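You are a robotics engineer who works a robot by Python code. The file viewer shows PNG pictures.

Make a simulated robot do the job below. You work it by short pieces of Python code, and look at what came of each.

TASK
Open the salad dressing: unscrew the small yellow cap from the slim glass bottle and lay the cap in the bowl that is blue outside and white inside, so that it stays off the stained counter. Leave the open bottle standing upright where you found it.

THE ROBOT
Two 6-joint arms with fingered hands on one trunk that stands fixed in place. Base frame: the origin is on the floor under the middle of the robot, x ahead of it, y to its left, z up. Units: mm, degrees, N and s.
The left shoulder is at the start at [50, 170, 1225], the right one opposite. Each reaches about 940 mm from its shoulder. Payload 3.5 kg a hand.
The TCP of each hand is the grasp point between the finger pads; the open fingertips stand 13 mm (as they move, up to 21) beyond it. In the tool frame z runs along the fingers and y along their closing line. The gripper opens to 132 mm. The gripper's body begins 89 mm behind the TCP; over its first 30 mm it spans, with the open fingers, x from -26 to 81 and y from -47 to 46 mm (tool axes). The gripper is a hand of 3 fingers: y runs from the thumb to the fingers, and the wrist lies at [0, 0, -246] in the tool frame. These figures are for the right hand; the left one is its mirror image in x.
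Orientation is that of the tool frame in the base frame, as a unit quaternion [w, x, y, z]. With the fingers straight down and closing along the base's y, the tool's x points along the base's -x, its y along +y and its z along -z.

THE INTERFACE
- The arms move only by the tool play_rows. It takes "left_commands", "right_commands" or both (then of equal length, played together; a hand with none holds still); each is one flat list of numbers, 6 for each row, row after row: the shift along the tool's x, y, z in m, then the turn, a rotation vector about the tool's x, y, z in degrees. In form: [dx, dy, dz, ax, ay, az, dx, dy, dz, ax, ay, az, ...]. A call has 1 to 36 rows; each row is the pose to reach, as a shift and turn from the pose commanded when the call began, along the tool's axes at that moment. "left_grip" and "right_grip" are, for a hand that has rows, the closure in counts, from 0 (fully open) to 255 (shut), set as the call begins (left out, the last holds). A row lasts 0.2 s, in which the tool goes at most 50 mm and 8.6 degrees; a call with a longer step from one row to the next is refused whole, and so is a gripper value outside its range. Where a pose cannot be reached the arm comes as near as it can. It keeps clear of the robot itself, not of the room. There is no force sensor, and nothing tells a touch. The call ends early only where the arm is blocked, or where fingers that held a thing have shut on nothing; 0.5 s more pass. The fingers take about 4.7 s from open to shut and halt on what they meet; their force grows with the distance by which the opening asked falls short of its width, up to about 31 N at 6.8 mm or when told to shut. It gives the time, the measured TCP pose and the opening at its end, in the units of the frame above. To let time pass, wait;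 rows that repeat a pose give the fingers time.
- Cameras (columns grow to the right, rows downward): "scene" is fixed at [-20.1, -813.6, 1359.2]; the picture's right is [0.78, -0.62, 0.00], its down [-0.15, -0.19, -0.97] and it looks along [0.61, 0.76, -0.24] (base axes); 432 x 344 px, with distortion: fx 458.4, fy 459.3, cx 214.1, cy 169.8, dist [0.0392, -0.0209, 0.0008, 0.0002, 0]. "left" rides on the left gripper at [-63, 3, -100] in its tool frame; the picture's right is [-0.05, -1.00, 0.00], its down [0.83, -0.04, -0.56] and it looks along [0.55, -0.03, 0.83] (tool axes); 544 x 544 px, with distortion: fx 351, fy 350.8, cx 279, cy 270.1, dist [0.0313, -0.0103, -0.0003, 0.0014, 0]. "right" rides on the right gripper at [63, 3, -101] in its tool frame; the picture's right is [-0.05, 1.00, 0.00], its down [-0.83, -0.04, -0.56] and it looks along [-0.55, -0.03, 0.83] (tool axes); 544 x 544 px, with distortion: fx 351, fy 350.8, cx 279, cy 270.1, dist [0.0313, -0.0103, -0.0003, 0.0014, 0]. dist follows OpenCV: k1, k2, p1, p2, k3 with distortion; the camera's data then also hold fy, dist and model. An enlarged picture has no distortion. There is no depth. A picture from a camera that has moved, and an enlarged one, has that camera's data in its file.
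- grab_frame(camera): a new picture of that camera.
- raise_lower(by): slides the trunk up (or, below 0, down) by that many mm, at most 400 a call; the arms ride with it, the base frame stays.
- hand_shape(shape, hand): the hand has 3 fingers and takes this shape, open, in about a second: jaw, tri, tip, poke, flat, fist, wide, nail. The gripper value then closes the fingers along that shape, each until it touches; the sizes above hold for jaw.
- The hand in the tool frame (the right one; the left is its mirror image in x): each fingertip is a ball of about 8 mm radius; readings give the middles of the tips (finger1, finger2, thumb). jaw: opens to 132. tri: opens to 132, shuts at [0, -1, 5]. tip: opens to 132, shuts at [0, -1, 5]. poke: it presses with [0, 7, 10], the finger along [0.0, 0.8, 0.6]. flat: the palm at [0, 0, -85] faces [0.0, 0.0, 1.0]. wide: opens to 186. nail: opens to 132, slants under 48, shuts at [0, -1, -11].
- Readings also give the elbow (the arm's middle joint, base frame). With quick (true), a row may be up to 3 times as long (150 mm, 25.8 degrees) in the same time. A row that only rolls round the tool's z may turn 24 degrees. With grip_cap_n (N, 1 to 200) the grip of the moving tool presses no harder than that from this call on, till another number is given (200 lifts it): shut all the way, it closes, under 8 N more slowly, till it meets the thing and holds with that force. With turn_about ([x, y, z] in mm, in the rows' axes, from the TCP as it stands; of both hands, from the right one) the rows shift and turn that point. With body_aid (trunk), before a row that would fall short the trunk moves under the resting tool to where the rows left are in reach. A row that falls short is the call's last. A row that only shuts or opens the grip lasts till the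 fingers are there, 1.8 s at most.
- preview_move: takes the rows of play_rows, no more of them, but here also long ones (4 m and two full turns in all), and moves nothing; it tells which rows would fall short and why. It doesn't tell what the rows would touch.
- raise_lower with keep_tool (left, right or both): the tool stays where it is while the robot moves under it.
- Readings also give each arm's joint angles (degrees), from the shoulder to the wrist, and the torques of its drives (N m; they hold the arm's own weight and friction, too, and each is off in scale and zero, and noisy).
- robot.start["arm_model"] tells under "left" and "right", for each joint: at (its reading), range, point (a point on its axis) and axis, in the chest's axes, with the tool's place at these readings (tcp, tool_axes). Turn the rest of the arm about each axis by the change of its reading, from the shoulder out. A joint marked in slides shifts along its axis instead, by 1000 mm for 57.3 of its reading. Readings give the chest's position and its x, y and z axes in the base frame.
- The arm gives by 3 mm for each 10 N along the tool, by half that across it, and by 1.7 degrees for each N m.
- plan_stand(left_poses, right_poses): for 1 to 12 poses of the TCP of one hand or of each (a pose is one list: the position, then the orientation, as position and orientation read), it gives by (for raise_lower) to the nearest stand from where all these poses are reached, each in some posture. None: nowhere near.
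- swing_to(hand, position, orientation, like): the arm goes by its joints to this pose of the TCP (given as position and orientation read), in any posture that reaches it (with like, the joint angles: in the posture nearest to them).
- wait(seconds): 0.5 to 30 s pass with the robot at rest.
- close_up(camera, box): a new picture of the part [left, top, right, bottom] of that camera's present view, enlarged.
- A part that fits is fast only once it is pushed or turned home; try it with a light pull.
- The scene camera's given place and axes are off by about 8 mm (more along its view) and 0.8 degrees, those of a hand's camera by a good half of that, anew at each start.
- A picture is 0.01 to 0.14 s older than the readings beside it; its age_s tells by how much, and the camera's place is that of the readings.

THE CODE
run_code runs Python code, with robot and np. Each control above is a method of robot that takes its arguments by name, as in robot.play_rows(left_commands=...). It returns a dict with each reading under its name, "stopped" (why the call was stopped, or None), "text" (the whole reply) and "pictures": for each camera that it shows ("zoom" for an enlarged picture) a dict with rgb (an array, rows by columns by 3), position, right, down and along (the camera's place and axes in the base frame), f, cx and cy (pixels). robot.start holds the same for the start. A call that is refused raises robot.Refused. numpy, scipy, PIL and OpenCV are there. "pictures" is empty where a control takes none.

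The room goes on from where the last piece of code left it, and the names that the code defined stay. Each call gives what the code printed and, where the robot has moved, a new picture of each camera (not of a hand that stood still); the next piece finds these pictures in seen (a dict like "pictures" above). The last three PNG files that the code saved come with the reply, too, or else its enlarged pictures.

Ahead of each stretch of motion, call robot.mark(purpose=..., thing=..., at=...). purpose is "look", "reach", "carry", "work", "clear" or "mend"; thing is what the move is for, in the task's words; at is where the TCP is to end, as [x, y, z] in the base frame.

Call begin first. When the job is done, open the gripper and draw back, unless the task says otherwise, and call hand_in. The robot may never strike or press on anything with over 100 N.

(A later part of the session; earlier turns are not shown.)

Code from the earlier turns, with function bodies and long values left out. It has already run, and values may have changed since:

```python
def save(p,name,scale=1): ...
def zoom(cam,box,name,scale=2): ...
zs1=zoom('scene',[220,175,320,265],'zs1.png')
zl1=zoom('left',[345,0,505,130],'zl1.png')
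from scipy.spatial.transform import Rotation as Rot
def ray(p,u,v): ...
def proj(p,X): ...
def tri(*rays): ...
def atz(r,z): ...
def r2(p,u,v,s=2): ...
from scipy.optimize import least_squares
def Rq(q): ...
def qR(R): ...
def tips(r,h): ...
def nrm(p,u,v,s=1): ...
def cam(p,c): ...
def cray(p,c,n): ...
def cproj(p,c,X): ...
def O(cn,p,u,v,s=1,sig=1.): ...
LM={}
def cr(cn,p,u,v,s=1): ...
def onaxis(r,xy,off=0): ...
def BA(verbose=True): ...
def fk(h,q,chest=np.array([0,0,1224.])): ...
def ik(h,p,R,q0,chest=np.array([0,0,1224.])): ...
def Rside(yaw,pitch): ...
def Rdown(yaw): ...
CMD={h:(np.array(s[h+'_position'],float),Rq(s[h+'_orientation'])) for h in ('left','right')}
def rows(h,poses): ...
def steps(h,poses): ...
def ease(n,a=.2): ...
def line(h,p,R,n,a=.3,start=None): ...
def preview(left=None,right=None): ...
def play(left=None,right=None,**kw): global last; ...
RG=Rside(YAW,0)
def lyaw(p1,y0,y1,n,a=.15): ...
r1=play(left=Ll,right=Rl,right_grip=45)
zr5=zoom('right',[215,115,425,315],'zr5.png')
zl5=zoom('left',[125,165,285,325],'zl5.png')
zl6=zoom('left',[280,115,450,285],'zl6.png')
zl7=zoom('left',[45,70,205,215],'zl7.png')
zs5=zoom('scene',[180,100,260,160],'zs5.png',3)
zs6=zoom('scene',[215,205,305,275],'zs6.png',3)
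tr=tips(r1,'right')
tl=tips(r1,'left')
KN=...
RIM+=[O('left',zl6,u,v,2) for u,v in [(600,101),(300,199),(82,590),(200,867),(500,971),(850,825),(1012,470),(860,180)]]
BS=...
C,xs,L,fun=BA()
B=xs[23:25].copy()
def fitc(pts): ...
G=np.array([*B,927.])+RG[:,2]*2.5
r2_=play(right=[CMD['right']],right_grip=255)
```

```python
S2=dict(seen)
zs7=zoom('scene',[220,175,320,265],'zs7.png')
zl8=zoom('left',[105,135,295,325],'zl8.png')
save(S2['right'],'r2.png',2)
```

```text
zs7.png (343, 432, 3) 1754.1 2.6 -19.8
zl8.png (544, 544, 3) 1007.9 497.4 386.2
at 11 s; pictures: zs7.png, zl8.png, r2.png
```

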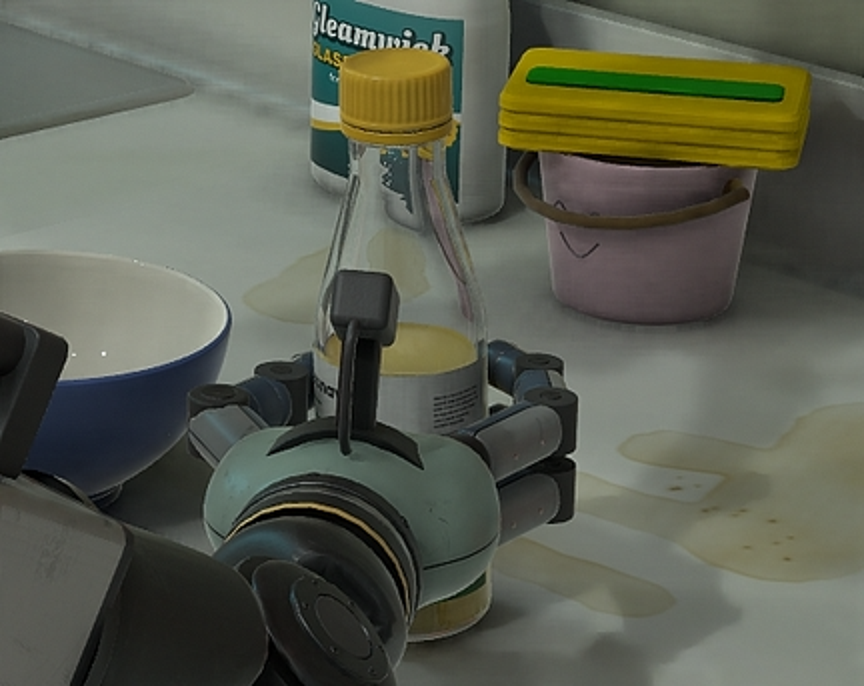

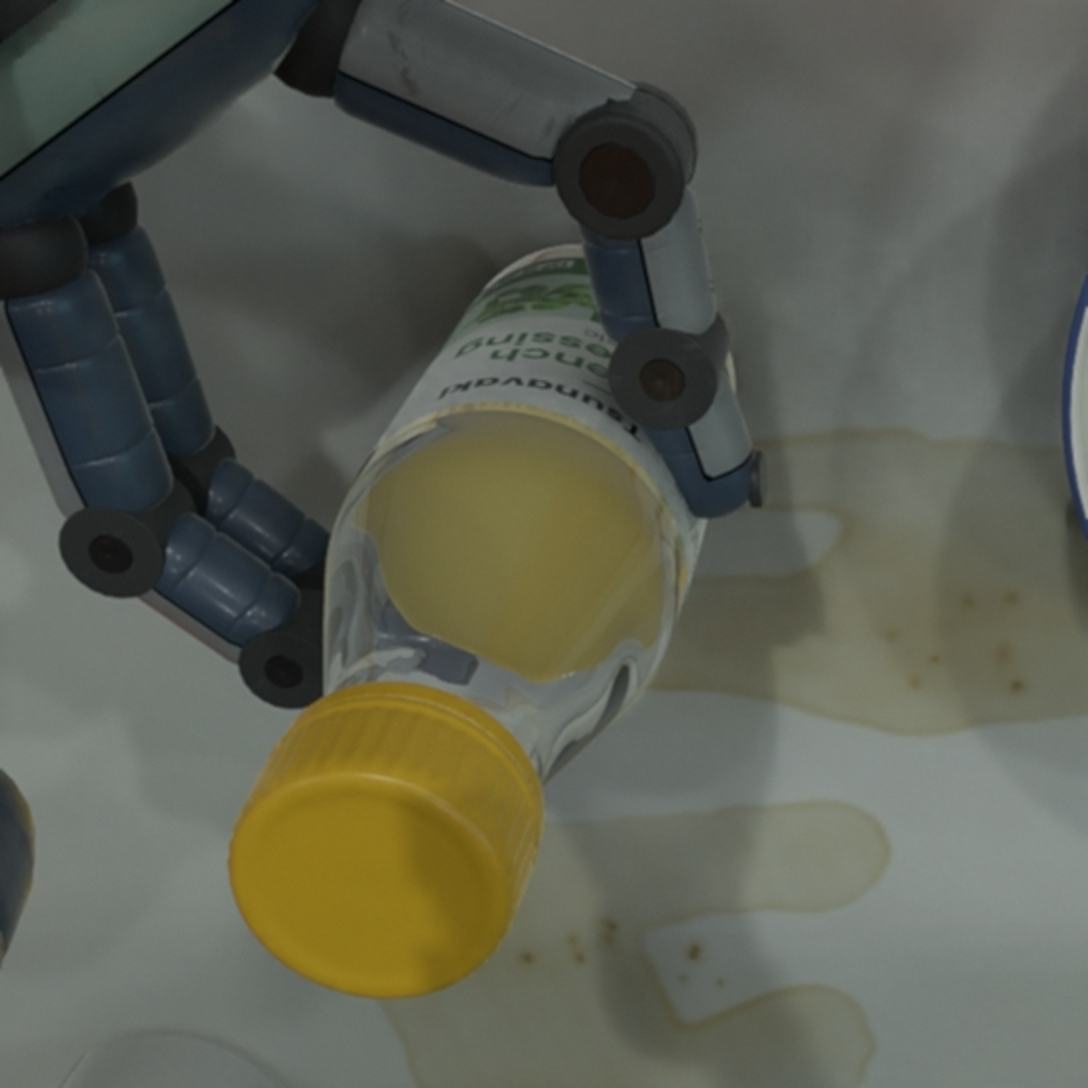

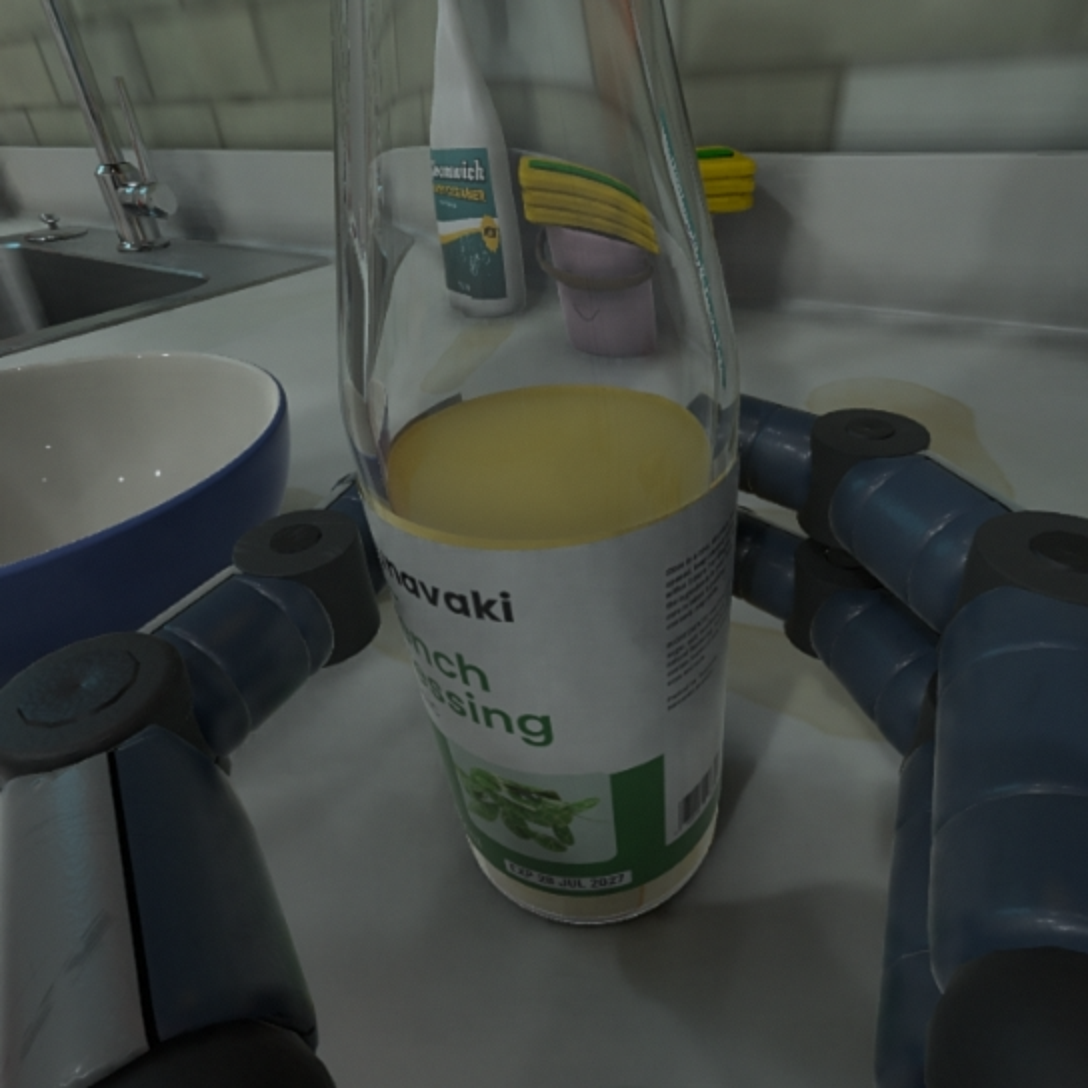

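```python
def linedist(o,d,a,u):
    n=np.cross(d,u);return abs((a-o)@n)/np.linalg.norm(n)
def fit_bottle(sil,tops,x0):
    def f(x):
        T=x[:3];u=np.array([x[3],x[4],1]);u/=np.linalg.norm(u);r=[]
        for o,d in sil: r.append((linedist(o,d,T,u)-x[5])/.3)
        for o,d in tops: r+=list(np.cross(T-o,d)/.5)
        return r
    so=least_squares(f,[*x0,0,0,29]);x=so.x;u=np.array([x[3],x[4],1]);u/=np.linalg.norm(u)
    print('top',x[:3],'lean deg',np.degrees(x[3:5]),'r',x[5],'res',np.abs(so.fun).max());return x[:3],u
sil=[cr('right',S2['right'],u,v,2) for u,v in [(361,495),(470,840),(738,470),(718,810)]]
T,U=fit_bottle(sil,[cr('scene',zs7,396,62,2),cr('left',zl8,372,889,2)],[785,-28,1046])
Rm=Rq(r2_['right_orientation']);pm=np.array(r2_['right_position'])
Tt=Rm.T@(T-pm);Ut=Rm.T@U
print(Tt,Ut,'base',T-195*U)
def align(a,b):
    v=np.cross(a,b);n=np.linalg.norm(v);return Rot.from_rotvec(v/n*np.arctan2(n,a@b)).as_matrix()
RW=align(RG@Ut,np.array([0,0,1.]))@RG
W=np.array([700,-20,1056.])
pW=W-RW@Tt
print(pW,ik('right',pW,RW,r2_['right_joint angles']),ik('left',W+[0,0,50],Rdown(-270),r2_['left_joint angles']))
```

```text
top [ 778.24  -30.75 1047.15] lean deg [-3.47  0.24] r 29.30851318838235 res 1.0539875919857877
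[118.83 -10.49  -9.55] [ 1.   -0.04 -0.04] base [790.03 -31.57 852.5 ]
[706.64 -22.06 936.52] [ -0.84  58.67   0.     6.48 124.87 -43.21 -43.04] [ -16.28  100.66    0.     15.43    0.01 -100.67 -163.73]
at 11 s; pictures: none, as the robot has not moved
```

```python
N=15
p0,R0=CMD['right'];rv=Rot.from_matrix(R0.T@RW).as_rotvec()
e=np.concatenate([[0],ease(N-1,.3)]);ez=np.concatenate([ease(4,.4),np.ones(N-4)])
Rl=[(np.array([*(p0[:2]+(pW[:2]-p0[:2])*a),p0[2]+(pW[2]-p0[2])*b]),R0@Rot.from_rotvec(rv*a).as_matrix()) for a,b in zip(e,ez)]
Ll=lyaw([701,-21,1092],-180,-272,N,.2)
print(steps('left',Ll),steps('right',Rl))
robot.mark(purpose='carry',thing='slim glass bottle, into reach of the hand that unscrews the cap',at=[float(v) for v in pW])
r3=play(left=Ll,right=Rl,left_grip=115)
```

```text
(np.float64(8.300351398183961), np.float64(7.666666666666728)) (np.float64(8.660491684286663), np.float64(0.35682020538314696))
stopped: None
clock: 14.1
left_position: [698.8, -20.2, 1092.6]
left_orientation: [0.0, -0.694, 0.72, 0.002]
left_finger_gap: 72.0
left_shape: jaw
left_fingertips: [[-11.9, 43.6, 4.9], [12.2, 44.2, 4.6], [-0.2, -44.4, 3.7]]
left_joint angles: [-16.4, 99.7, 0.0, 15.2, -0.2, -99.8, -165.7]
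left_joint torques: [0.07, 12.64, 0.5, 6.08, 0.12, 0.05, 0.01]
left_elbow: [603.0, 6.4, 1321.2]
right_position: [707.2, -21.9, 938.1]
right_orientation: [-0.22, 0.693, 0.204, 0.656]
right_finger_gap: 48.5
right_shape: jaw
right_fingertips: [[11.7, 27.8, 4.6], [-12.4, 29.4, 5.3], [0.3, -36.5, 2.4]]
right_joint angles: [-0.9, 58.9, 0.0, 6.4, 124.9, -43.0, -43.2]
right_joint torques: [-0.8, 13.86, 0.78, -14.88, 0.95, -1.49, 0.06]
right_elbow: [420.0, -162.1, 1005.6]
left joints allow a turn about the tool's z of: [0.0, -330.0]
right joints allow a turn about the tool's z of: [210.0, -130.0]
trunk travel left (down, up): [-710.0, 0.0]
chest position: [0.0, 0.4, 1224.5]
chest axes: [[1.0, 0.0, -0.0005], [0.0, 1.0, 0.0002], [0.0005, -0.0002, 1.0]]
at 14 s; pictures: scene, right, left
```

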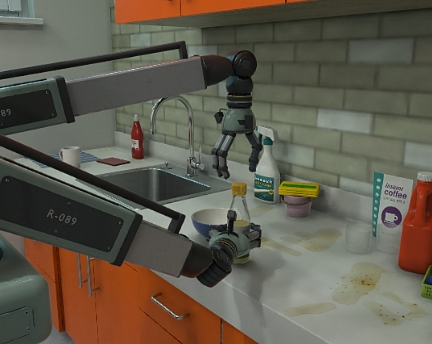

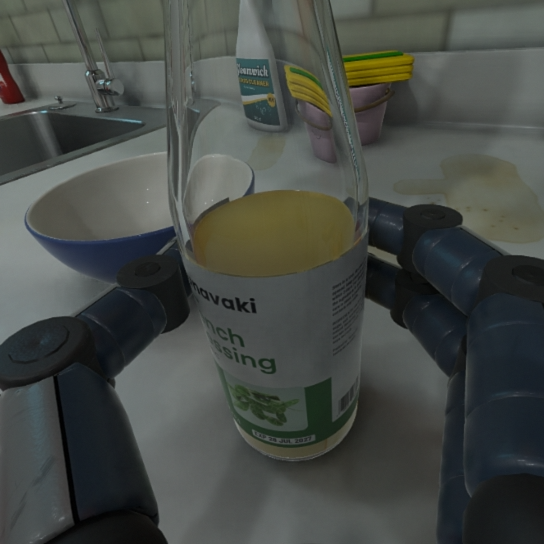

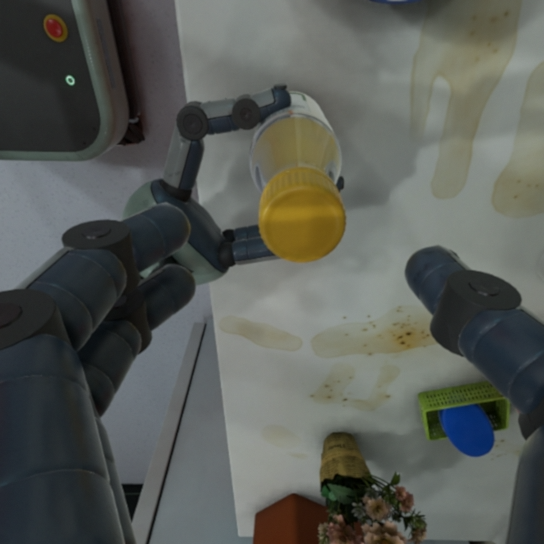

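```python
S3=dict(seen)
zs8=zoom('scene',[200,150,280,215],'zs8.png',3)
zl9=zoom('left',[205,80,395,270],'zl9.png')
zl10=zoom('left',[300,175,540,415],'zl10.png')
```

```text
zs8.png (343, 432, 3) 2425.8 79.0 104.5
zl9.png (544, 544, 3) 1007.9 212.3 542.7
zl10.png (544, 544, 3) 798.5 -43.8 215.7
at 14 s; pictures: zs8.png, zl9.png, zl10.png
```

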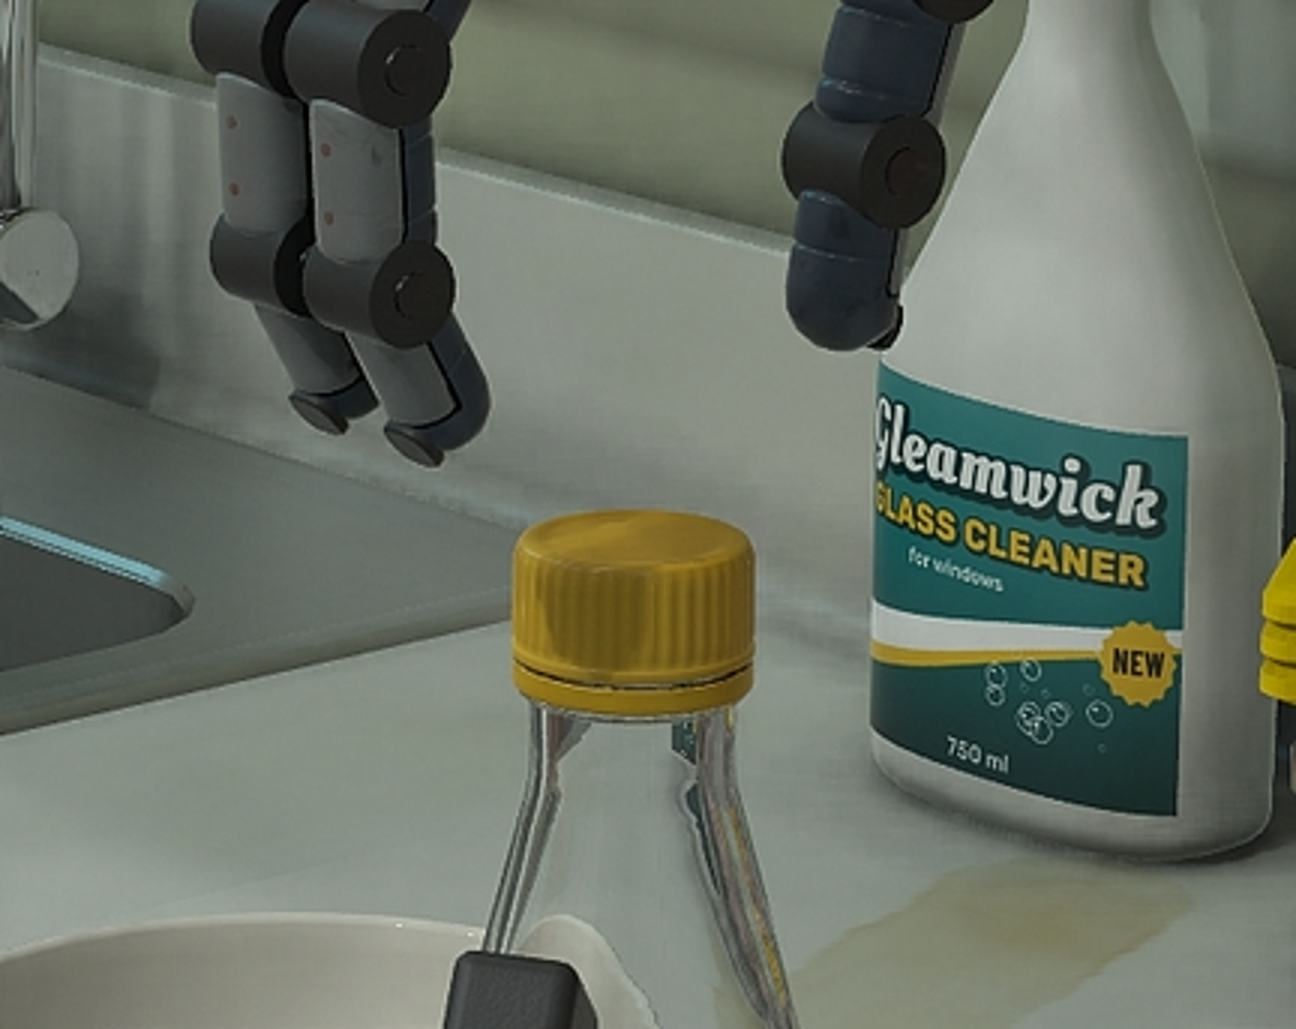

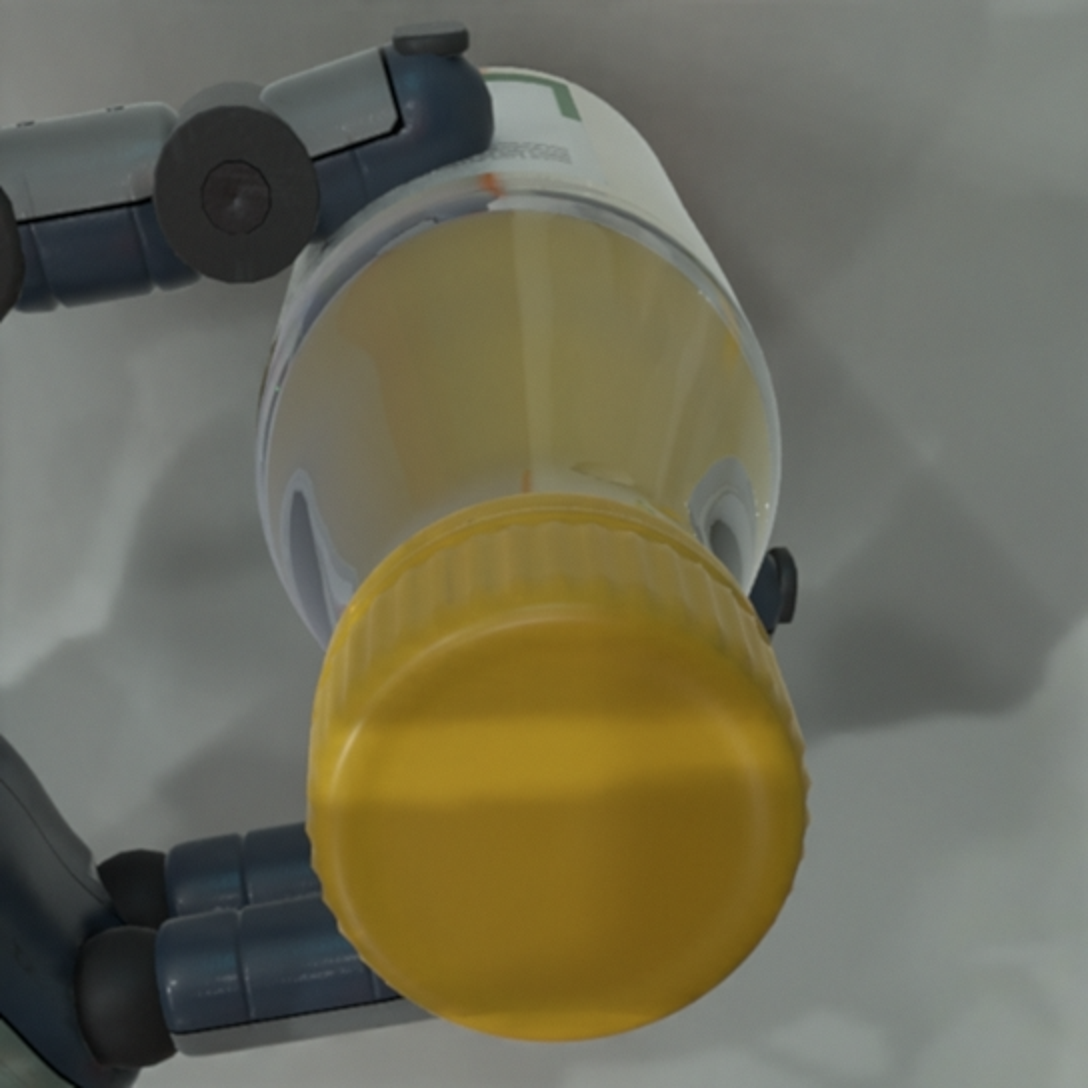

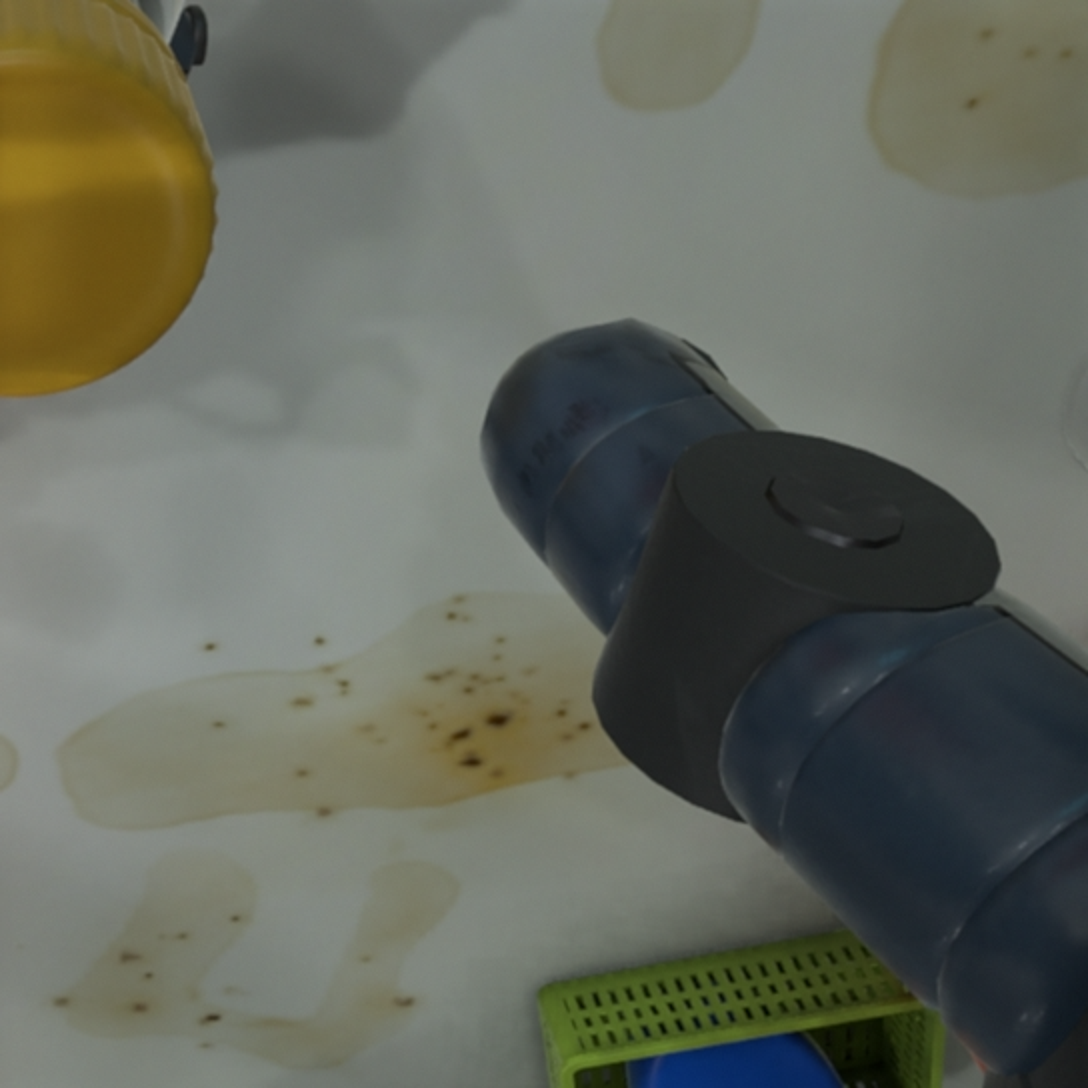

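```python
tr=tips(r3,'right');tl=tips(r3,'left')
for n,a in [('a',(60,1001)),('b',(139,1007)),('c',(211,1018)),('d',(236,918)),('e',(405,1002)),('f',(210,647)),('g',(320,641)),('h',(498,720)),('j',(324,812)),('l',(971,103)),('n',(986,35))]: LM[n][1].append(O('left',zl10,*a,2,2))
KN+=[(tl[2],O('scene',zs8,842,294,3,2.5)),(tl[1],O('scene',zs8,438,400,3,2.5)),(tr[2],O('left',zl9,428,115,2,4))]
C,xs,L,fun=BA()
sil=[cr('right',S3['right'],u,v,2) for u,v in [(361,495),(470,840),(738,470),(718,810)]]+[cr('left',zl9,u,v,2) for u,v in [(668,180),(745,315),(292,275),(268,365)]]
T,U=fit_bottle(sil,[cr('scene',zs8,634,539,3),cr('left',zl9,559,825,2)],W)
pts=np.array([atz(cr('left',zl9,u,v,2),T[2]-2.5) for u,v in [(309,820),(345,935),(435,1017),(555,1041),(690,1003),(780,905),(806,810)]])
print(fitc(pts))
print('left meas',r3['left_position'],'cmd',CMD['left'][0],Rq(r3['left_orientation'])[:,2])
for n,uv,off in [('cap bottom front',(634,686),-18),('ring bottom front',(634,715),-18)]: print(n,onaxis(cr('scene',zs8,*uv,3),T[:2],off))
```

```text
cost 67.7790477358103 148 max 2.8228840504104555 12
{'scene': array([ 9.28,  7.55, -2.27,  0.19, -0.11, -0.06]), 'right': array([-3.6 , -0.16, -7.52, -0.2 ,  0.24,  0.43]), 'left': array([-7.06, -4.86,  3.55, -0.07, -0.18,  0.06])}
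zc 851.8496329156509 0.5398150541191311 bowl [758.83 134.41 919.39  72.91] [0.35 0.32 0.55 0.24] bottle [788.61 -34.5   29.01] [0.44 0.3  0.15] [7.55 8.84]
top [ 700.37  -20.98 1055.83] lean deg [-0.05  0.79] r 28.9623010452582 res 1.4865171314923724
(array([700.3 , -22.03,  18.03]), np.float64(0.16752815535612697))
left meas [698.8, -20.2, 1092.6] cmd [ 701.  -21. 1092.] [-0.  0. -1.]
cap bottom front [ 688.43  -34.44 1038.1 ]
ring bottom front [ 688.47  -34.48 1033.53]
at 14 s; pictures: none, as the robot has not moved
```

```python
CAP=np.array([700.3,-21.6,1056.])
off=np.array(r3['left_position'])-CMD['left'][0]
tgt=np.array([CAP[0],CAP[1],1049.5])
robot.mark(purpose='reach',thing='small yellow cap',at=[float(v) for v in tgt])
play(left=line('left',tgt-off,None,6),left_grip=150)
r4=play(left=[CMD['left']],left_grip=255)
```

```text
stopped: None
clock: 15.8
left_position: [699.9, -22.5, 1048.4]
left_orientation: [0.0, -0.694, 0.72, 0.002]
left_finger_gap: 55.2
left_shape: jaw
left_fingertips: [[-11.9, 34.6, 5.2], [11.7, 35.2, 5.0], [-0.3, -35.5, 4.4]]
left_joint angles: [-16.5, 96.0, 0.0, 15.0, -0.2, -96.1, -165.5]
left_joint torques: [0.23, 12.25, 0.55, 4.0, 0.07, 0.12, 0.04]
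left_elbow: [603.7, 7.2, 1286.4]
right_position: [707.3, -21.9, 938.2]
right_orientation: [-0.22, 0.693, 0.205, 0.655]
right_finger_gap: 48.5
right_shape: jaw
right_fingertips: [[11.7, 27.8, 4.6], [-12.4, 29.4, 5.3], [0.3, -36.5, 2.4]]
right_joint angles: [-0.9, 58.9, 0.0, 6.4, 124.9, -43.0, -43.2]
right_joint torques: [-0.68, 13.88, 0.83, -14.55, 0.98, -1.53, 0.02]
right_elbow: [420.0, -162.1, 1005.6]
left joints allow a turn about the tool's z of: [0.0, -330.0]
trunk travel left (down, up): [-710.0, 0.0]
chest position: [0.1, 0.4, 1224.5]
chest axes: [[1.0, 0.0, -0.0005], [0.0, 1.0, 0.0002], [0.0005, -0.0002, 1.0]]
stopped: None
clock: 17.5
left_position: [700.1, -22.7, 1048.2]
left_orientation: [0.0, -0.694, 0.72, 0.002]
left_finger_gap: 30.5
left_shape: jaw
left_fingertips: [[-11.9, 22.6, 5.4], [10.8, 22.6, 5.0], [0.3, -22.0, 2.9]]
left_joint angles: [-16.5, 96.0, 0.0, 15.0, -0.2, -96.1, -165.5]
left_joint torques: [0.16, 12.56, 0.66, 1.79, -0.03, -0.2, 0.06]
left_elbow: [601.1, 3.9, 1287.9]
right_position: [708.0, -22.8, 939.1]
right_orientation: [-0.221, 0.693, 0.203, 0.655]
right_finger_gap: 48.5
right_shape: jaw
right_fingertips: [[12.7, 26.6, 5.9], [-12.2, 28.6, 5.0], [0.3, -36.5, 2.4]]
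right_joint angles: [-0.9, 58.9, 0.0, 6.4, 124.9, -43.0, -43.0]
right_joint torques: [-0.14, 13.38, 0.73, -13.35, 1.25, -1.11, 0.16]
right_elbow: [420.0, -162.1, 1005.6]
left joints allow a turn about the tool's z of: [0.0, -330.0]
trunk travel left (down, up): [-710.0, 0.0]
chest position: [0.1, 0.4, 1224.5]
chest axes: [[1.0, 0.0, -0.0005], [0.0, 1.0, 0.0002], [0.0005, -0.0002, 1.0]]
at 18 s; pictures: scene, left
```

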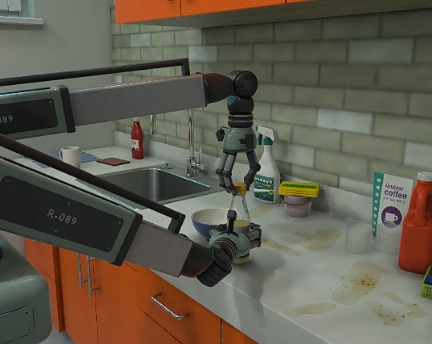

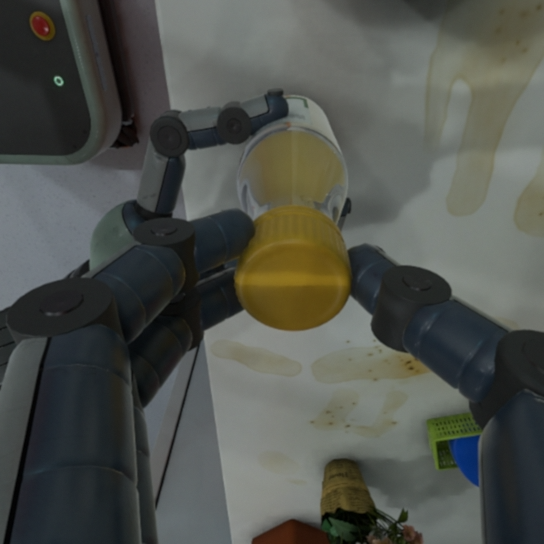

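```python
S4=dict(seen)
zs9=zoom('scene',[200,150,280,215],'zs9.png',3)
zl11=zoom('left',[195,170,395,370],'zl11.png')
g=robot.grab_frame(camera='right');S4['right']=g['pictures']['right'];save(S4['right'],'r4.png',2)
print(g['text'])
def capc(r):
    t=np.array(r['left_fingertips'])[:,:2]
    so=least_squares(lambda c:np.linalg.norm(t-c[:2],axis=1)-np.array([8,8,9])-c[2],[0,0,18]);return so.x
print(capc(r4))
```

```text
zs9.png (343, 432, 3) 2425.8 79.0 104.5
zl11.png (544, 544, 3) 956.7 228.9 272.1
taken
[-0.55  2.27 15.28]
at 18 s; pictures: zs9.png, zl11.png, r4.png
```

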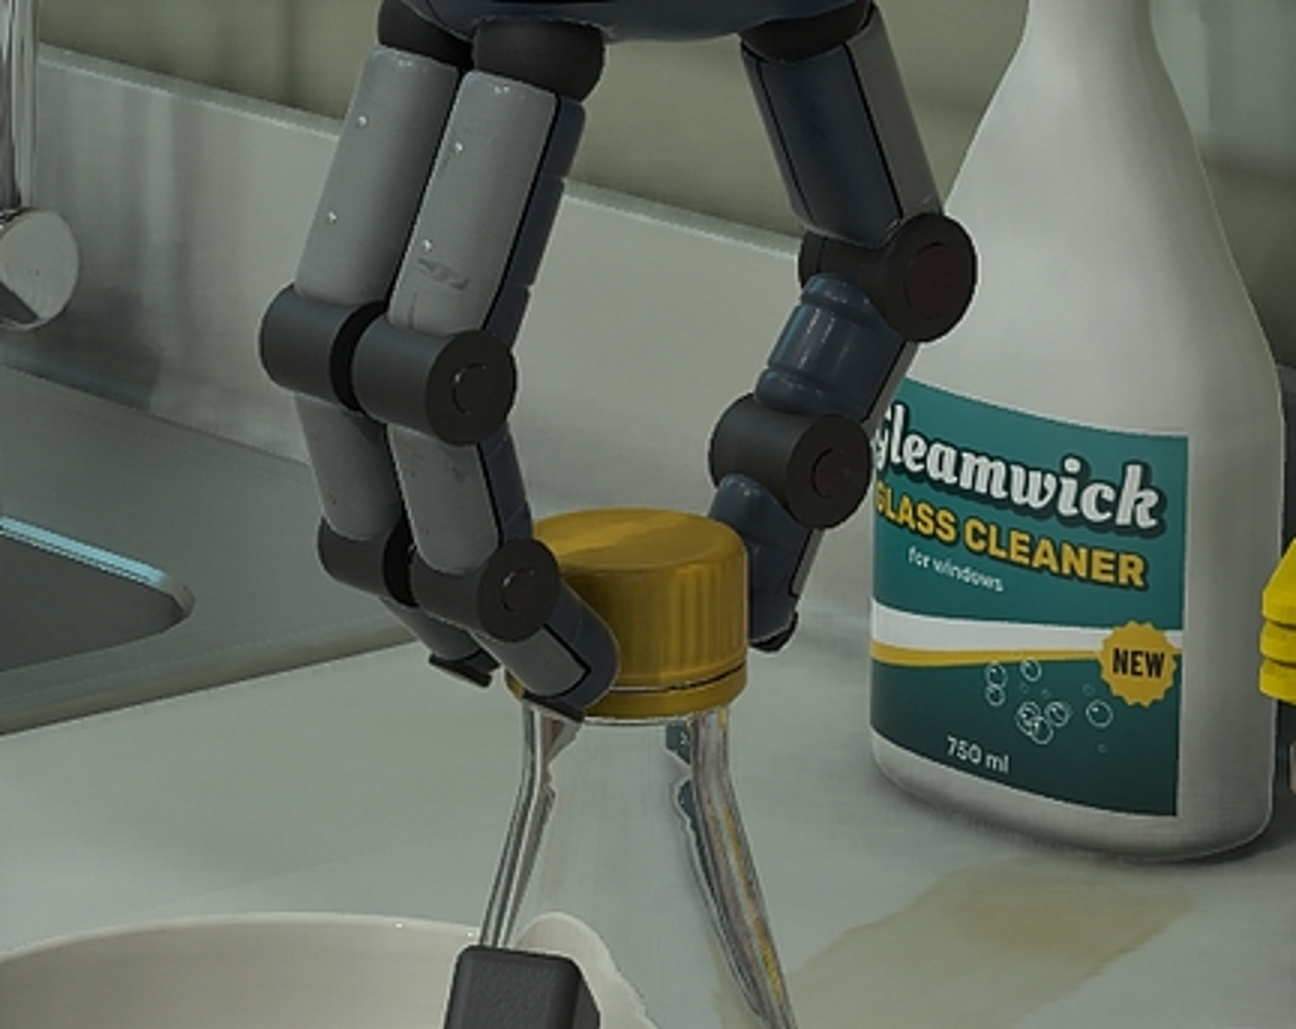

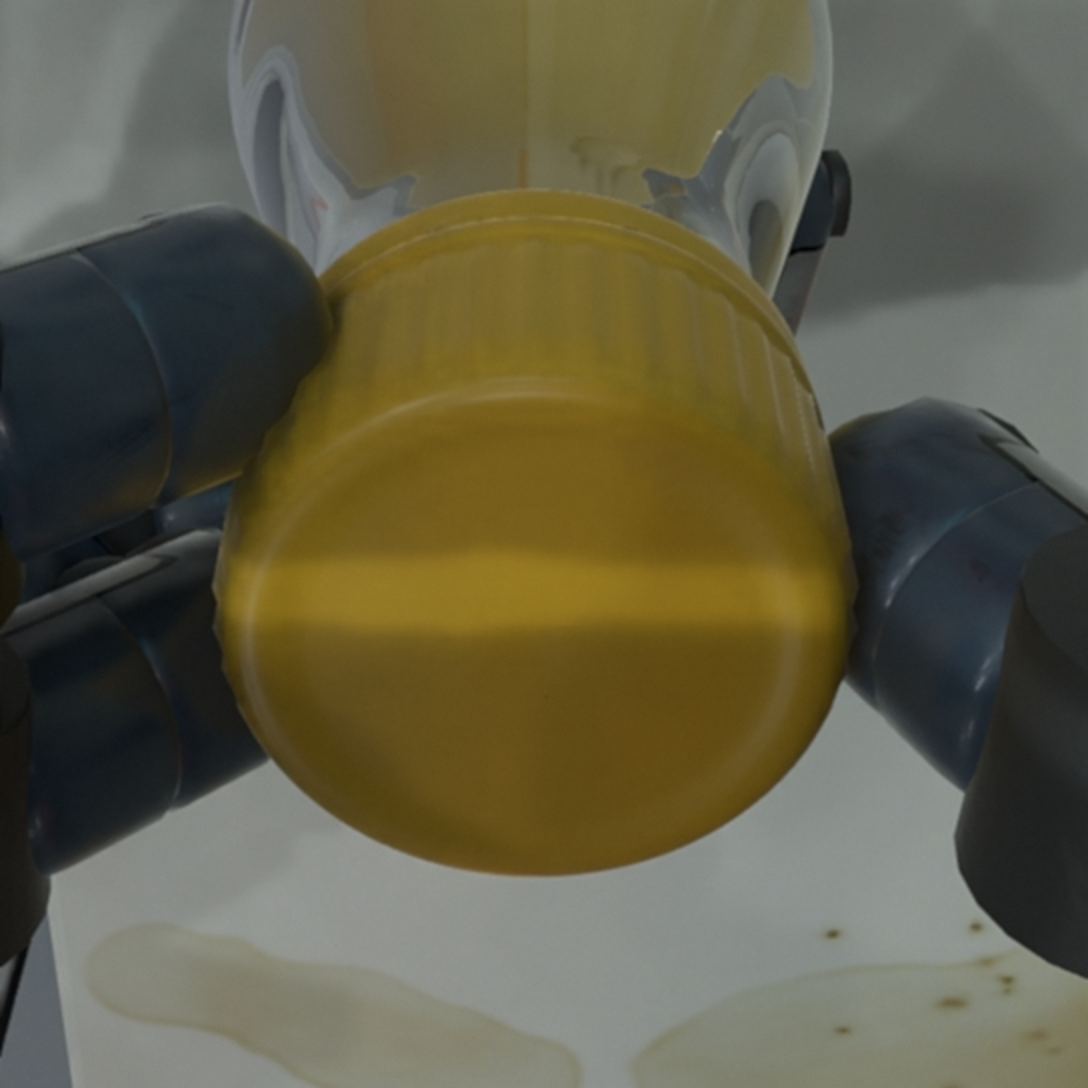

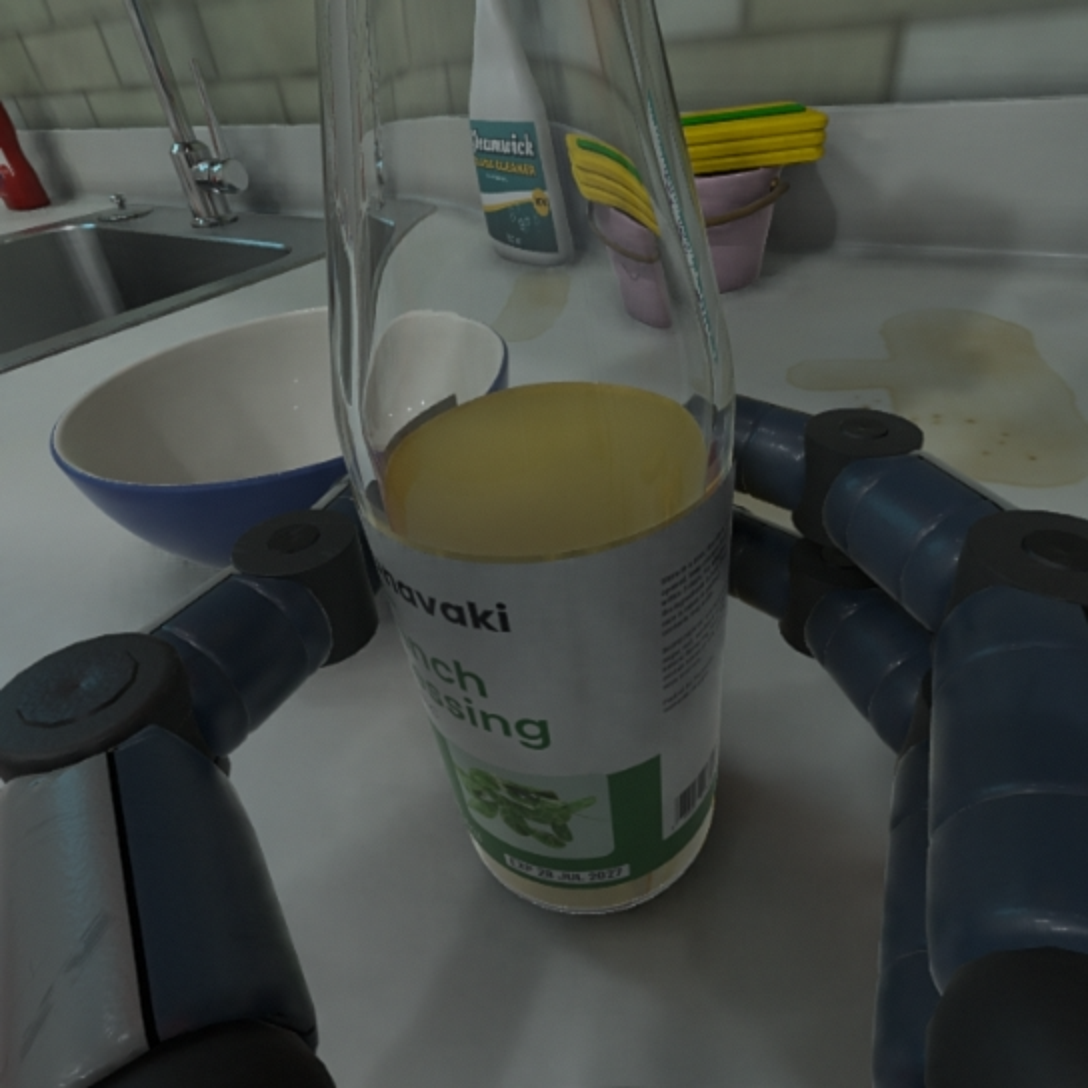

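```python
def twist(deg,n,c=(-0.5,1.7),pitch=3.0,a=.15):
    p0,R0=CMD['left'];c=np.array([c[0],c[1],0.]);ctr=p0+R0@c;out=[]
    for t in ease(n,a):
        R=Rot.from_euler('z',deg*t,degrees=True).as_matrix()@R0
        out.append((ctr-R@c+[0,0,pitch*deg*t/360],R))
    return out
robot.mark(purpose='work',thing='unscrew the small yellow cap',at=[700,-22,1052])
Ll=twist(100,14);print(steps('left',Ll))
r5=play(left=Ll)
zs10=zoom('scene',[200,150,280,215],'zs10.png',3)
zl12=zoom('left',[195,170,395,370],'zl12.png')
g=robot.grab_frame(camera='right');save(g['pictures']['right'],'r5.png',2)
print(capc(r5))
```

```text
(np.float64(0.26893773032860335), np.float64(8.403361344537833))
stopped: None
clock: 20.9
left_position: [698.3, -22.4, 1050.4]
left_orientation: [0.005, 0.998, 0.062, -0.004]
left_finger_gap: 29.2
left_shape: jaw
left_fingertips: [[-12.3, 17.9, 2.5], [11.7, 25.6, 6.1], [-0.6, -20.9, 3.9]]
left_joint angles: [-16.2, 96.2, 0.0, 14.9, 0.8, -96.4, -66.5]
left_joint torques: [2.16, 11.67, 0.61, 7.2, -1.47, 0.42, 0.54]
left_elbow: [602.2, 10.0, 1286.9]
right_position: [707.9, -19.8, 936.9]
right_orientation: [-0.226, 0.695, 0.206, 0.651]
right_finger_gap: 7.4
right_shape: jaw
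right_fingertips: [[12.8, -2.5, 0.6], [-11.9, -3.3, -0.7], [0.3, -9.7, -0.3]]
right_joint angles: [-0.8, 59.1, 0.0, 6.5, 123.4, -43.3, -41.5]
right_joint torques: [1.81, 14.75, 0.86, -19.26, 1.61, -1.51, -0.02]
right_elbow: [424.4, -163.7, 999.7]
left joints allow a turn about the tool's z of: [100.0, -230.0]
trunk travel left (down, up): [-710.0, 0.0]
chest position: [0.0, 0.4, 1224.5]
chest axes: [[1.0, 0.0, -0.0005], [0.0, 1.0, 0.0002], [0.0005, -0.0002, 1.0]]
zs10.png (343, 432, 3) 2425.8 79.0 104.5
zl12.png (544, 544, 3) 956.7 228.9 272.1
[ 5.78  2.81 15.55]
at 21 s; pictures: scene, right, left, zs10.png, zl12.png, r5.png
```

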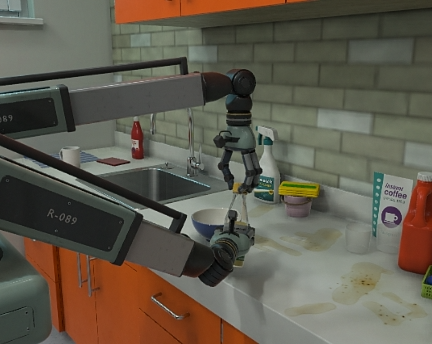

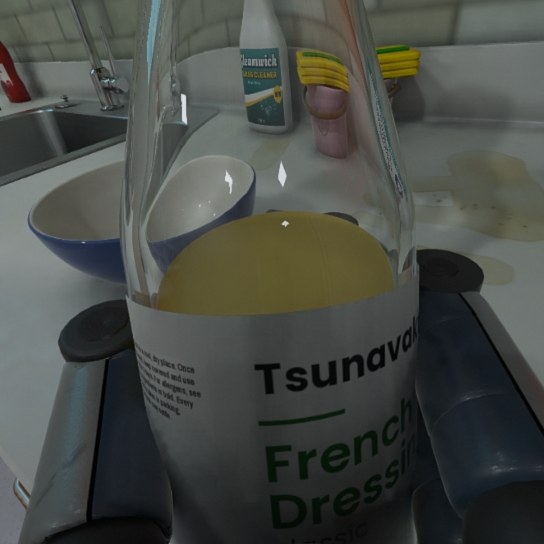

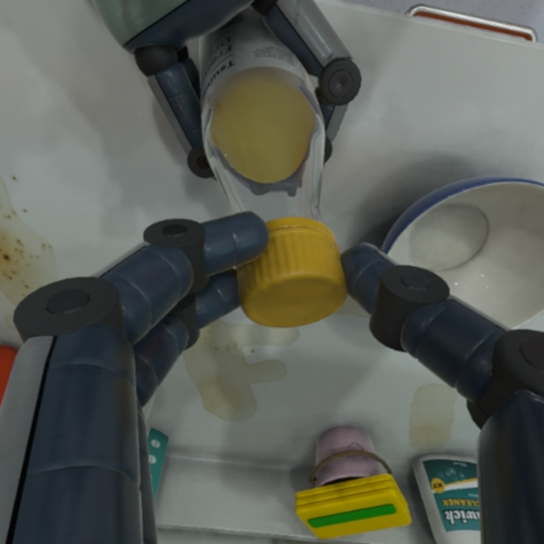

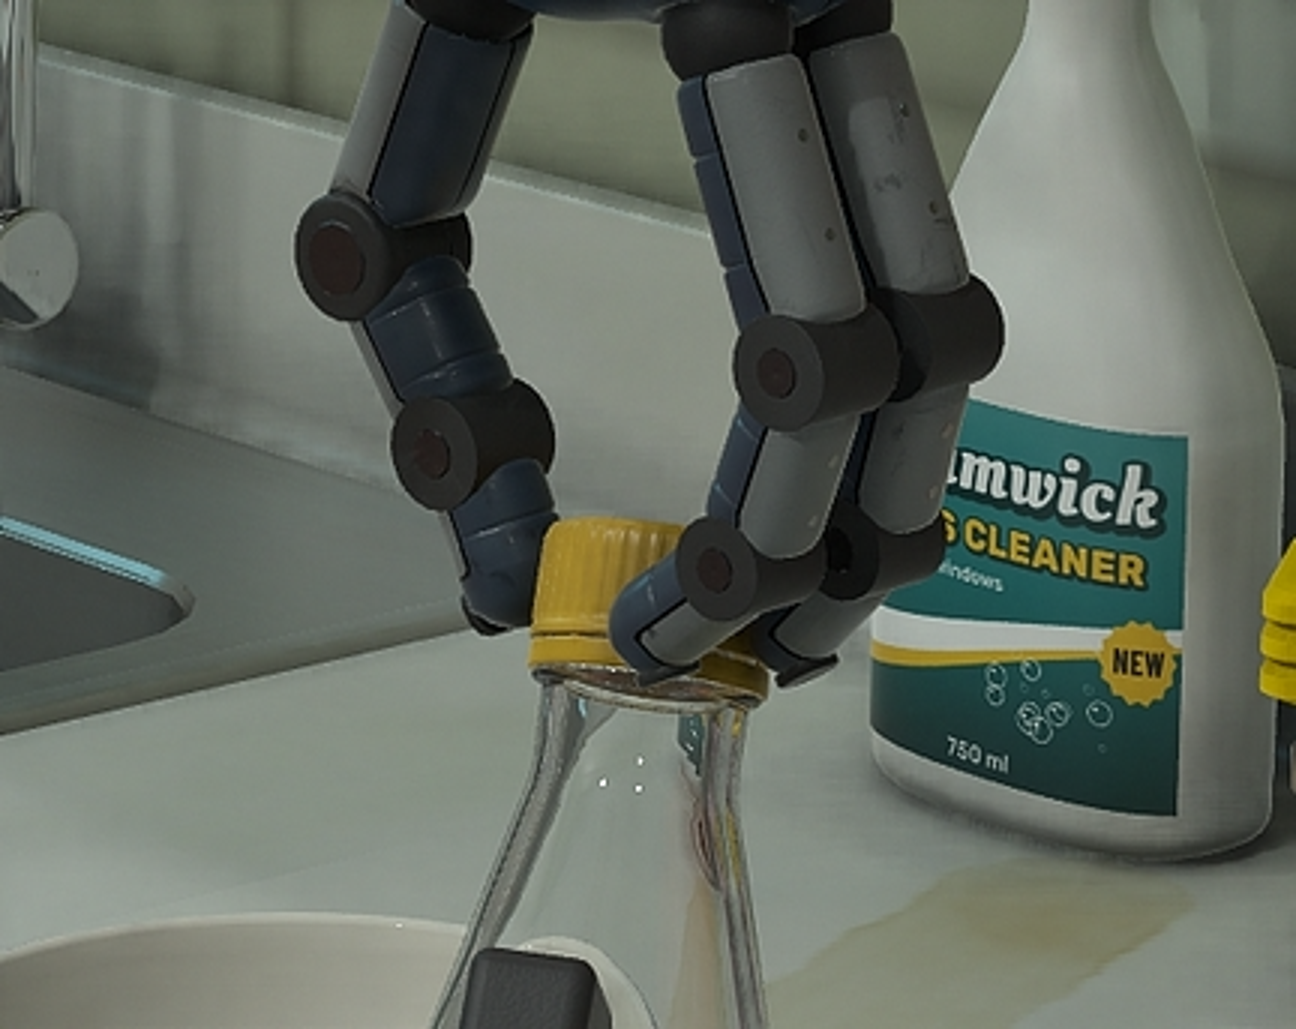

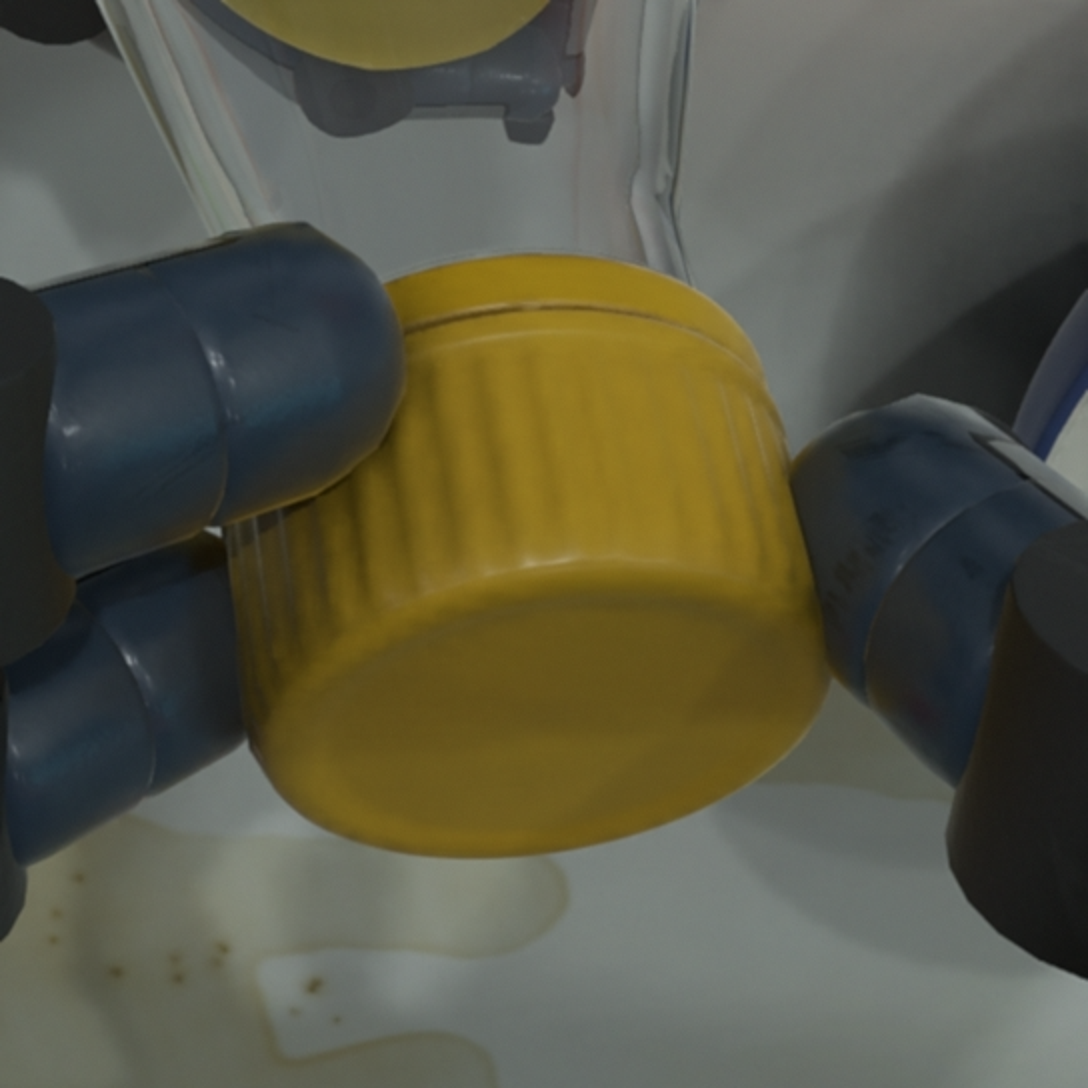

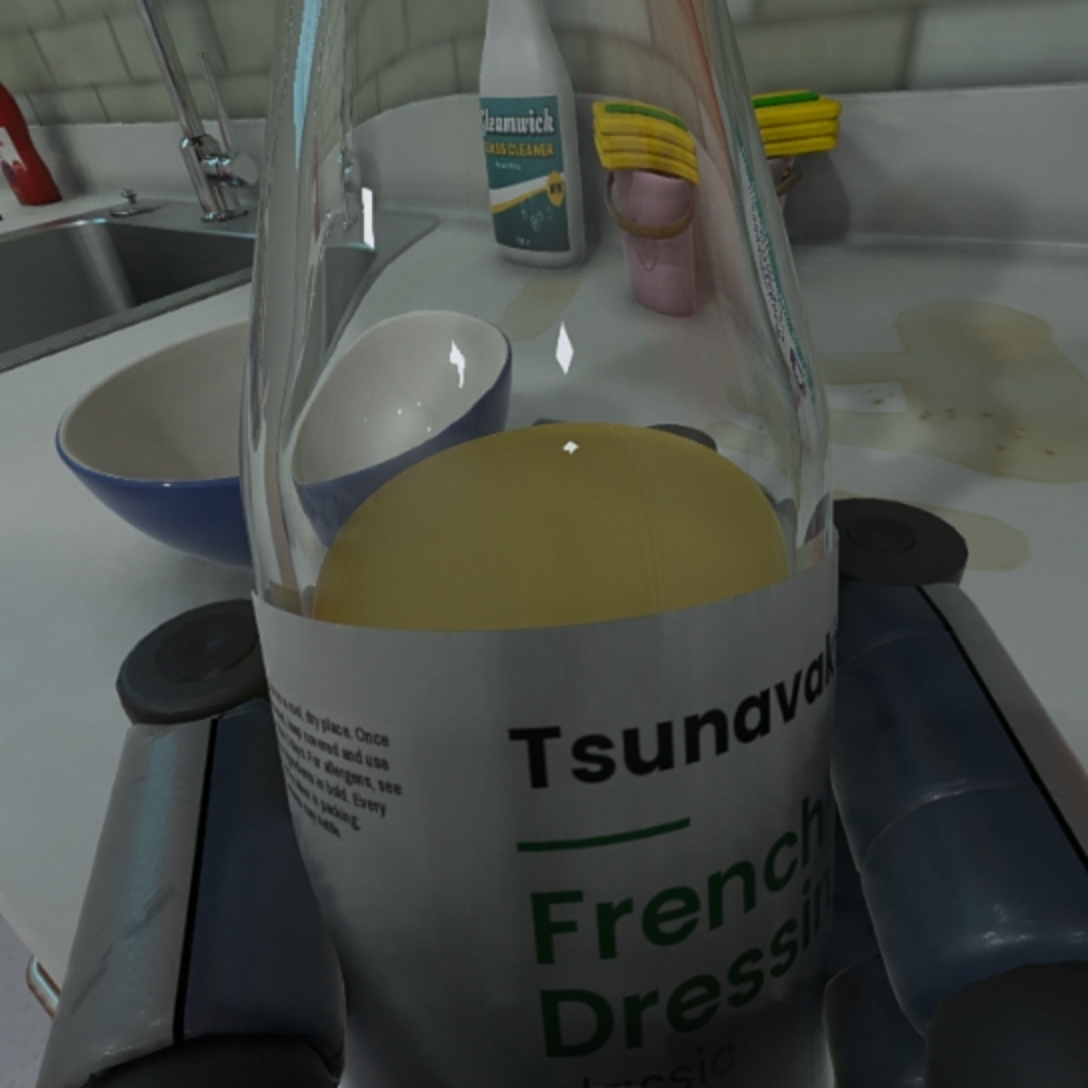

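```python
S5=dict(seen)
zl13=zoom('left',[115,0,375,260],'zl13.png')
zs11=zoom('scene',[185,175,295,285],'zs11.png',3)
save(S5['right'],'r5.png',2)
```

```text
zl13.png (544, 544, 3) 737.3 342.9 562.0
zs11.png (343, 432, 3) 1436.2 134.8 -16.2
at 21 s; pictures: zl13.png, zs11.png, r5.png
```

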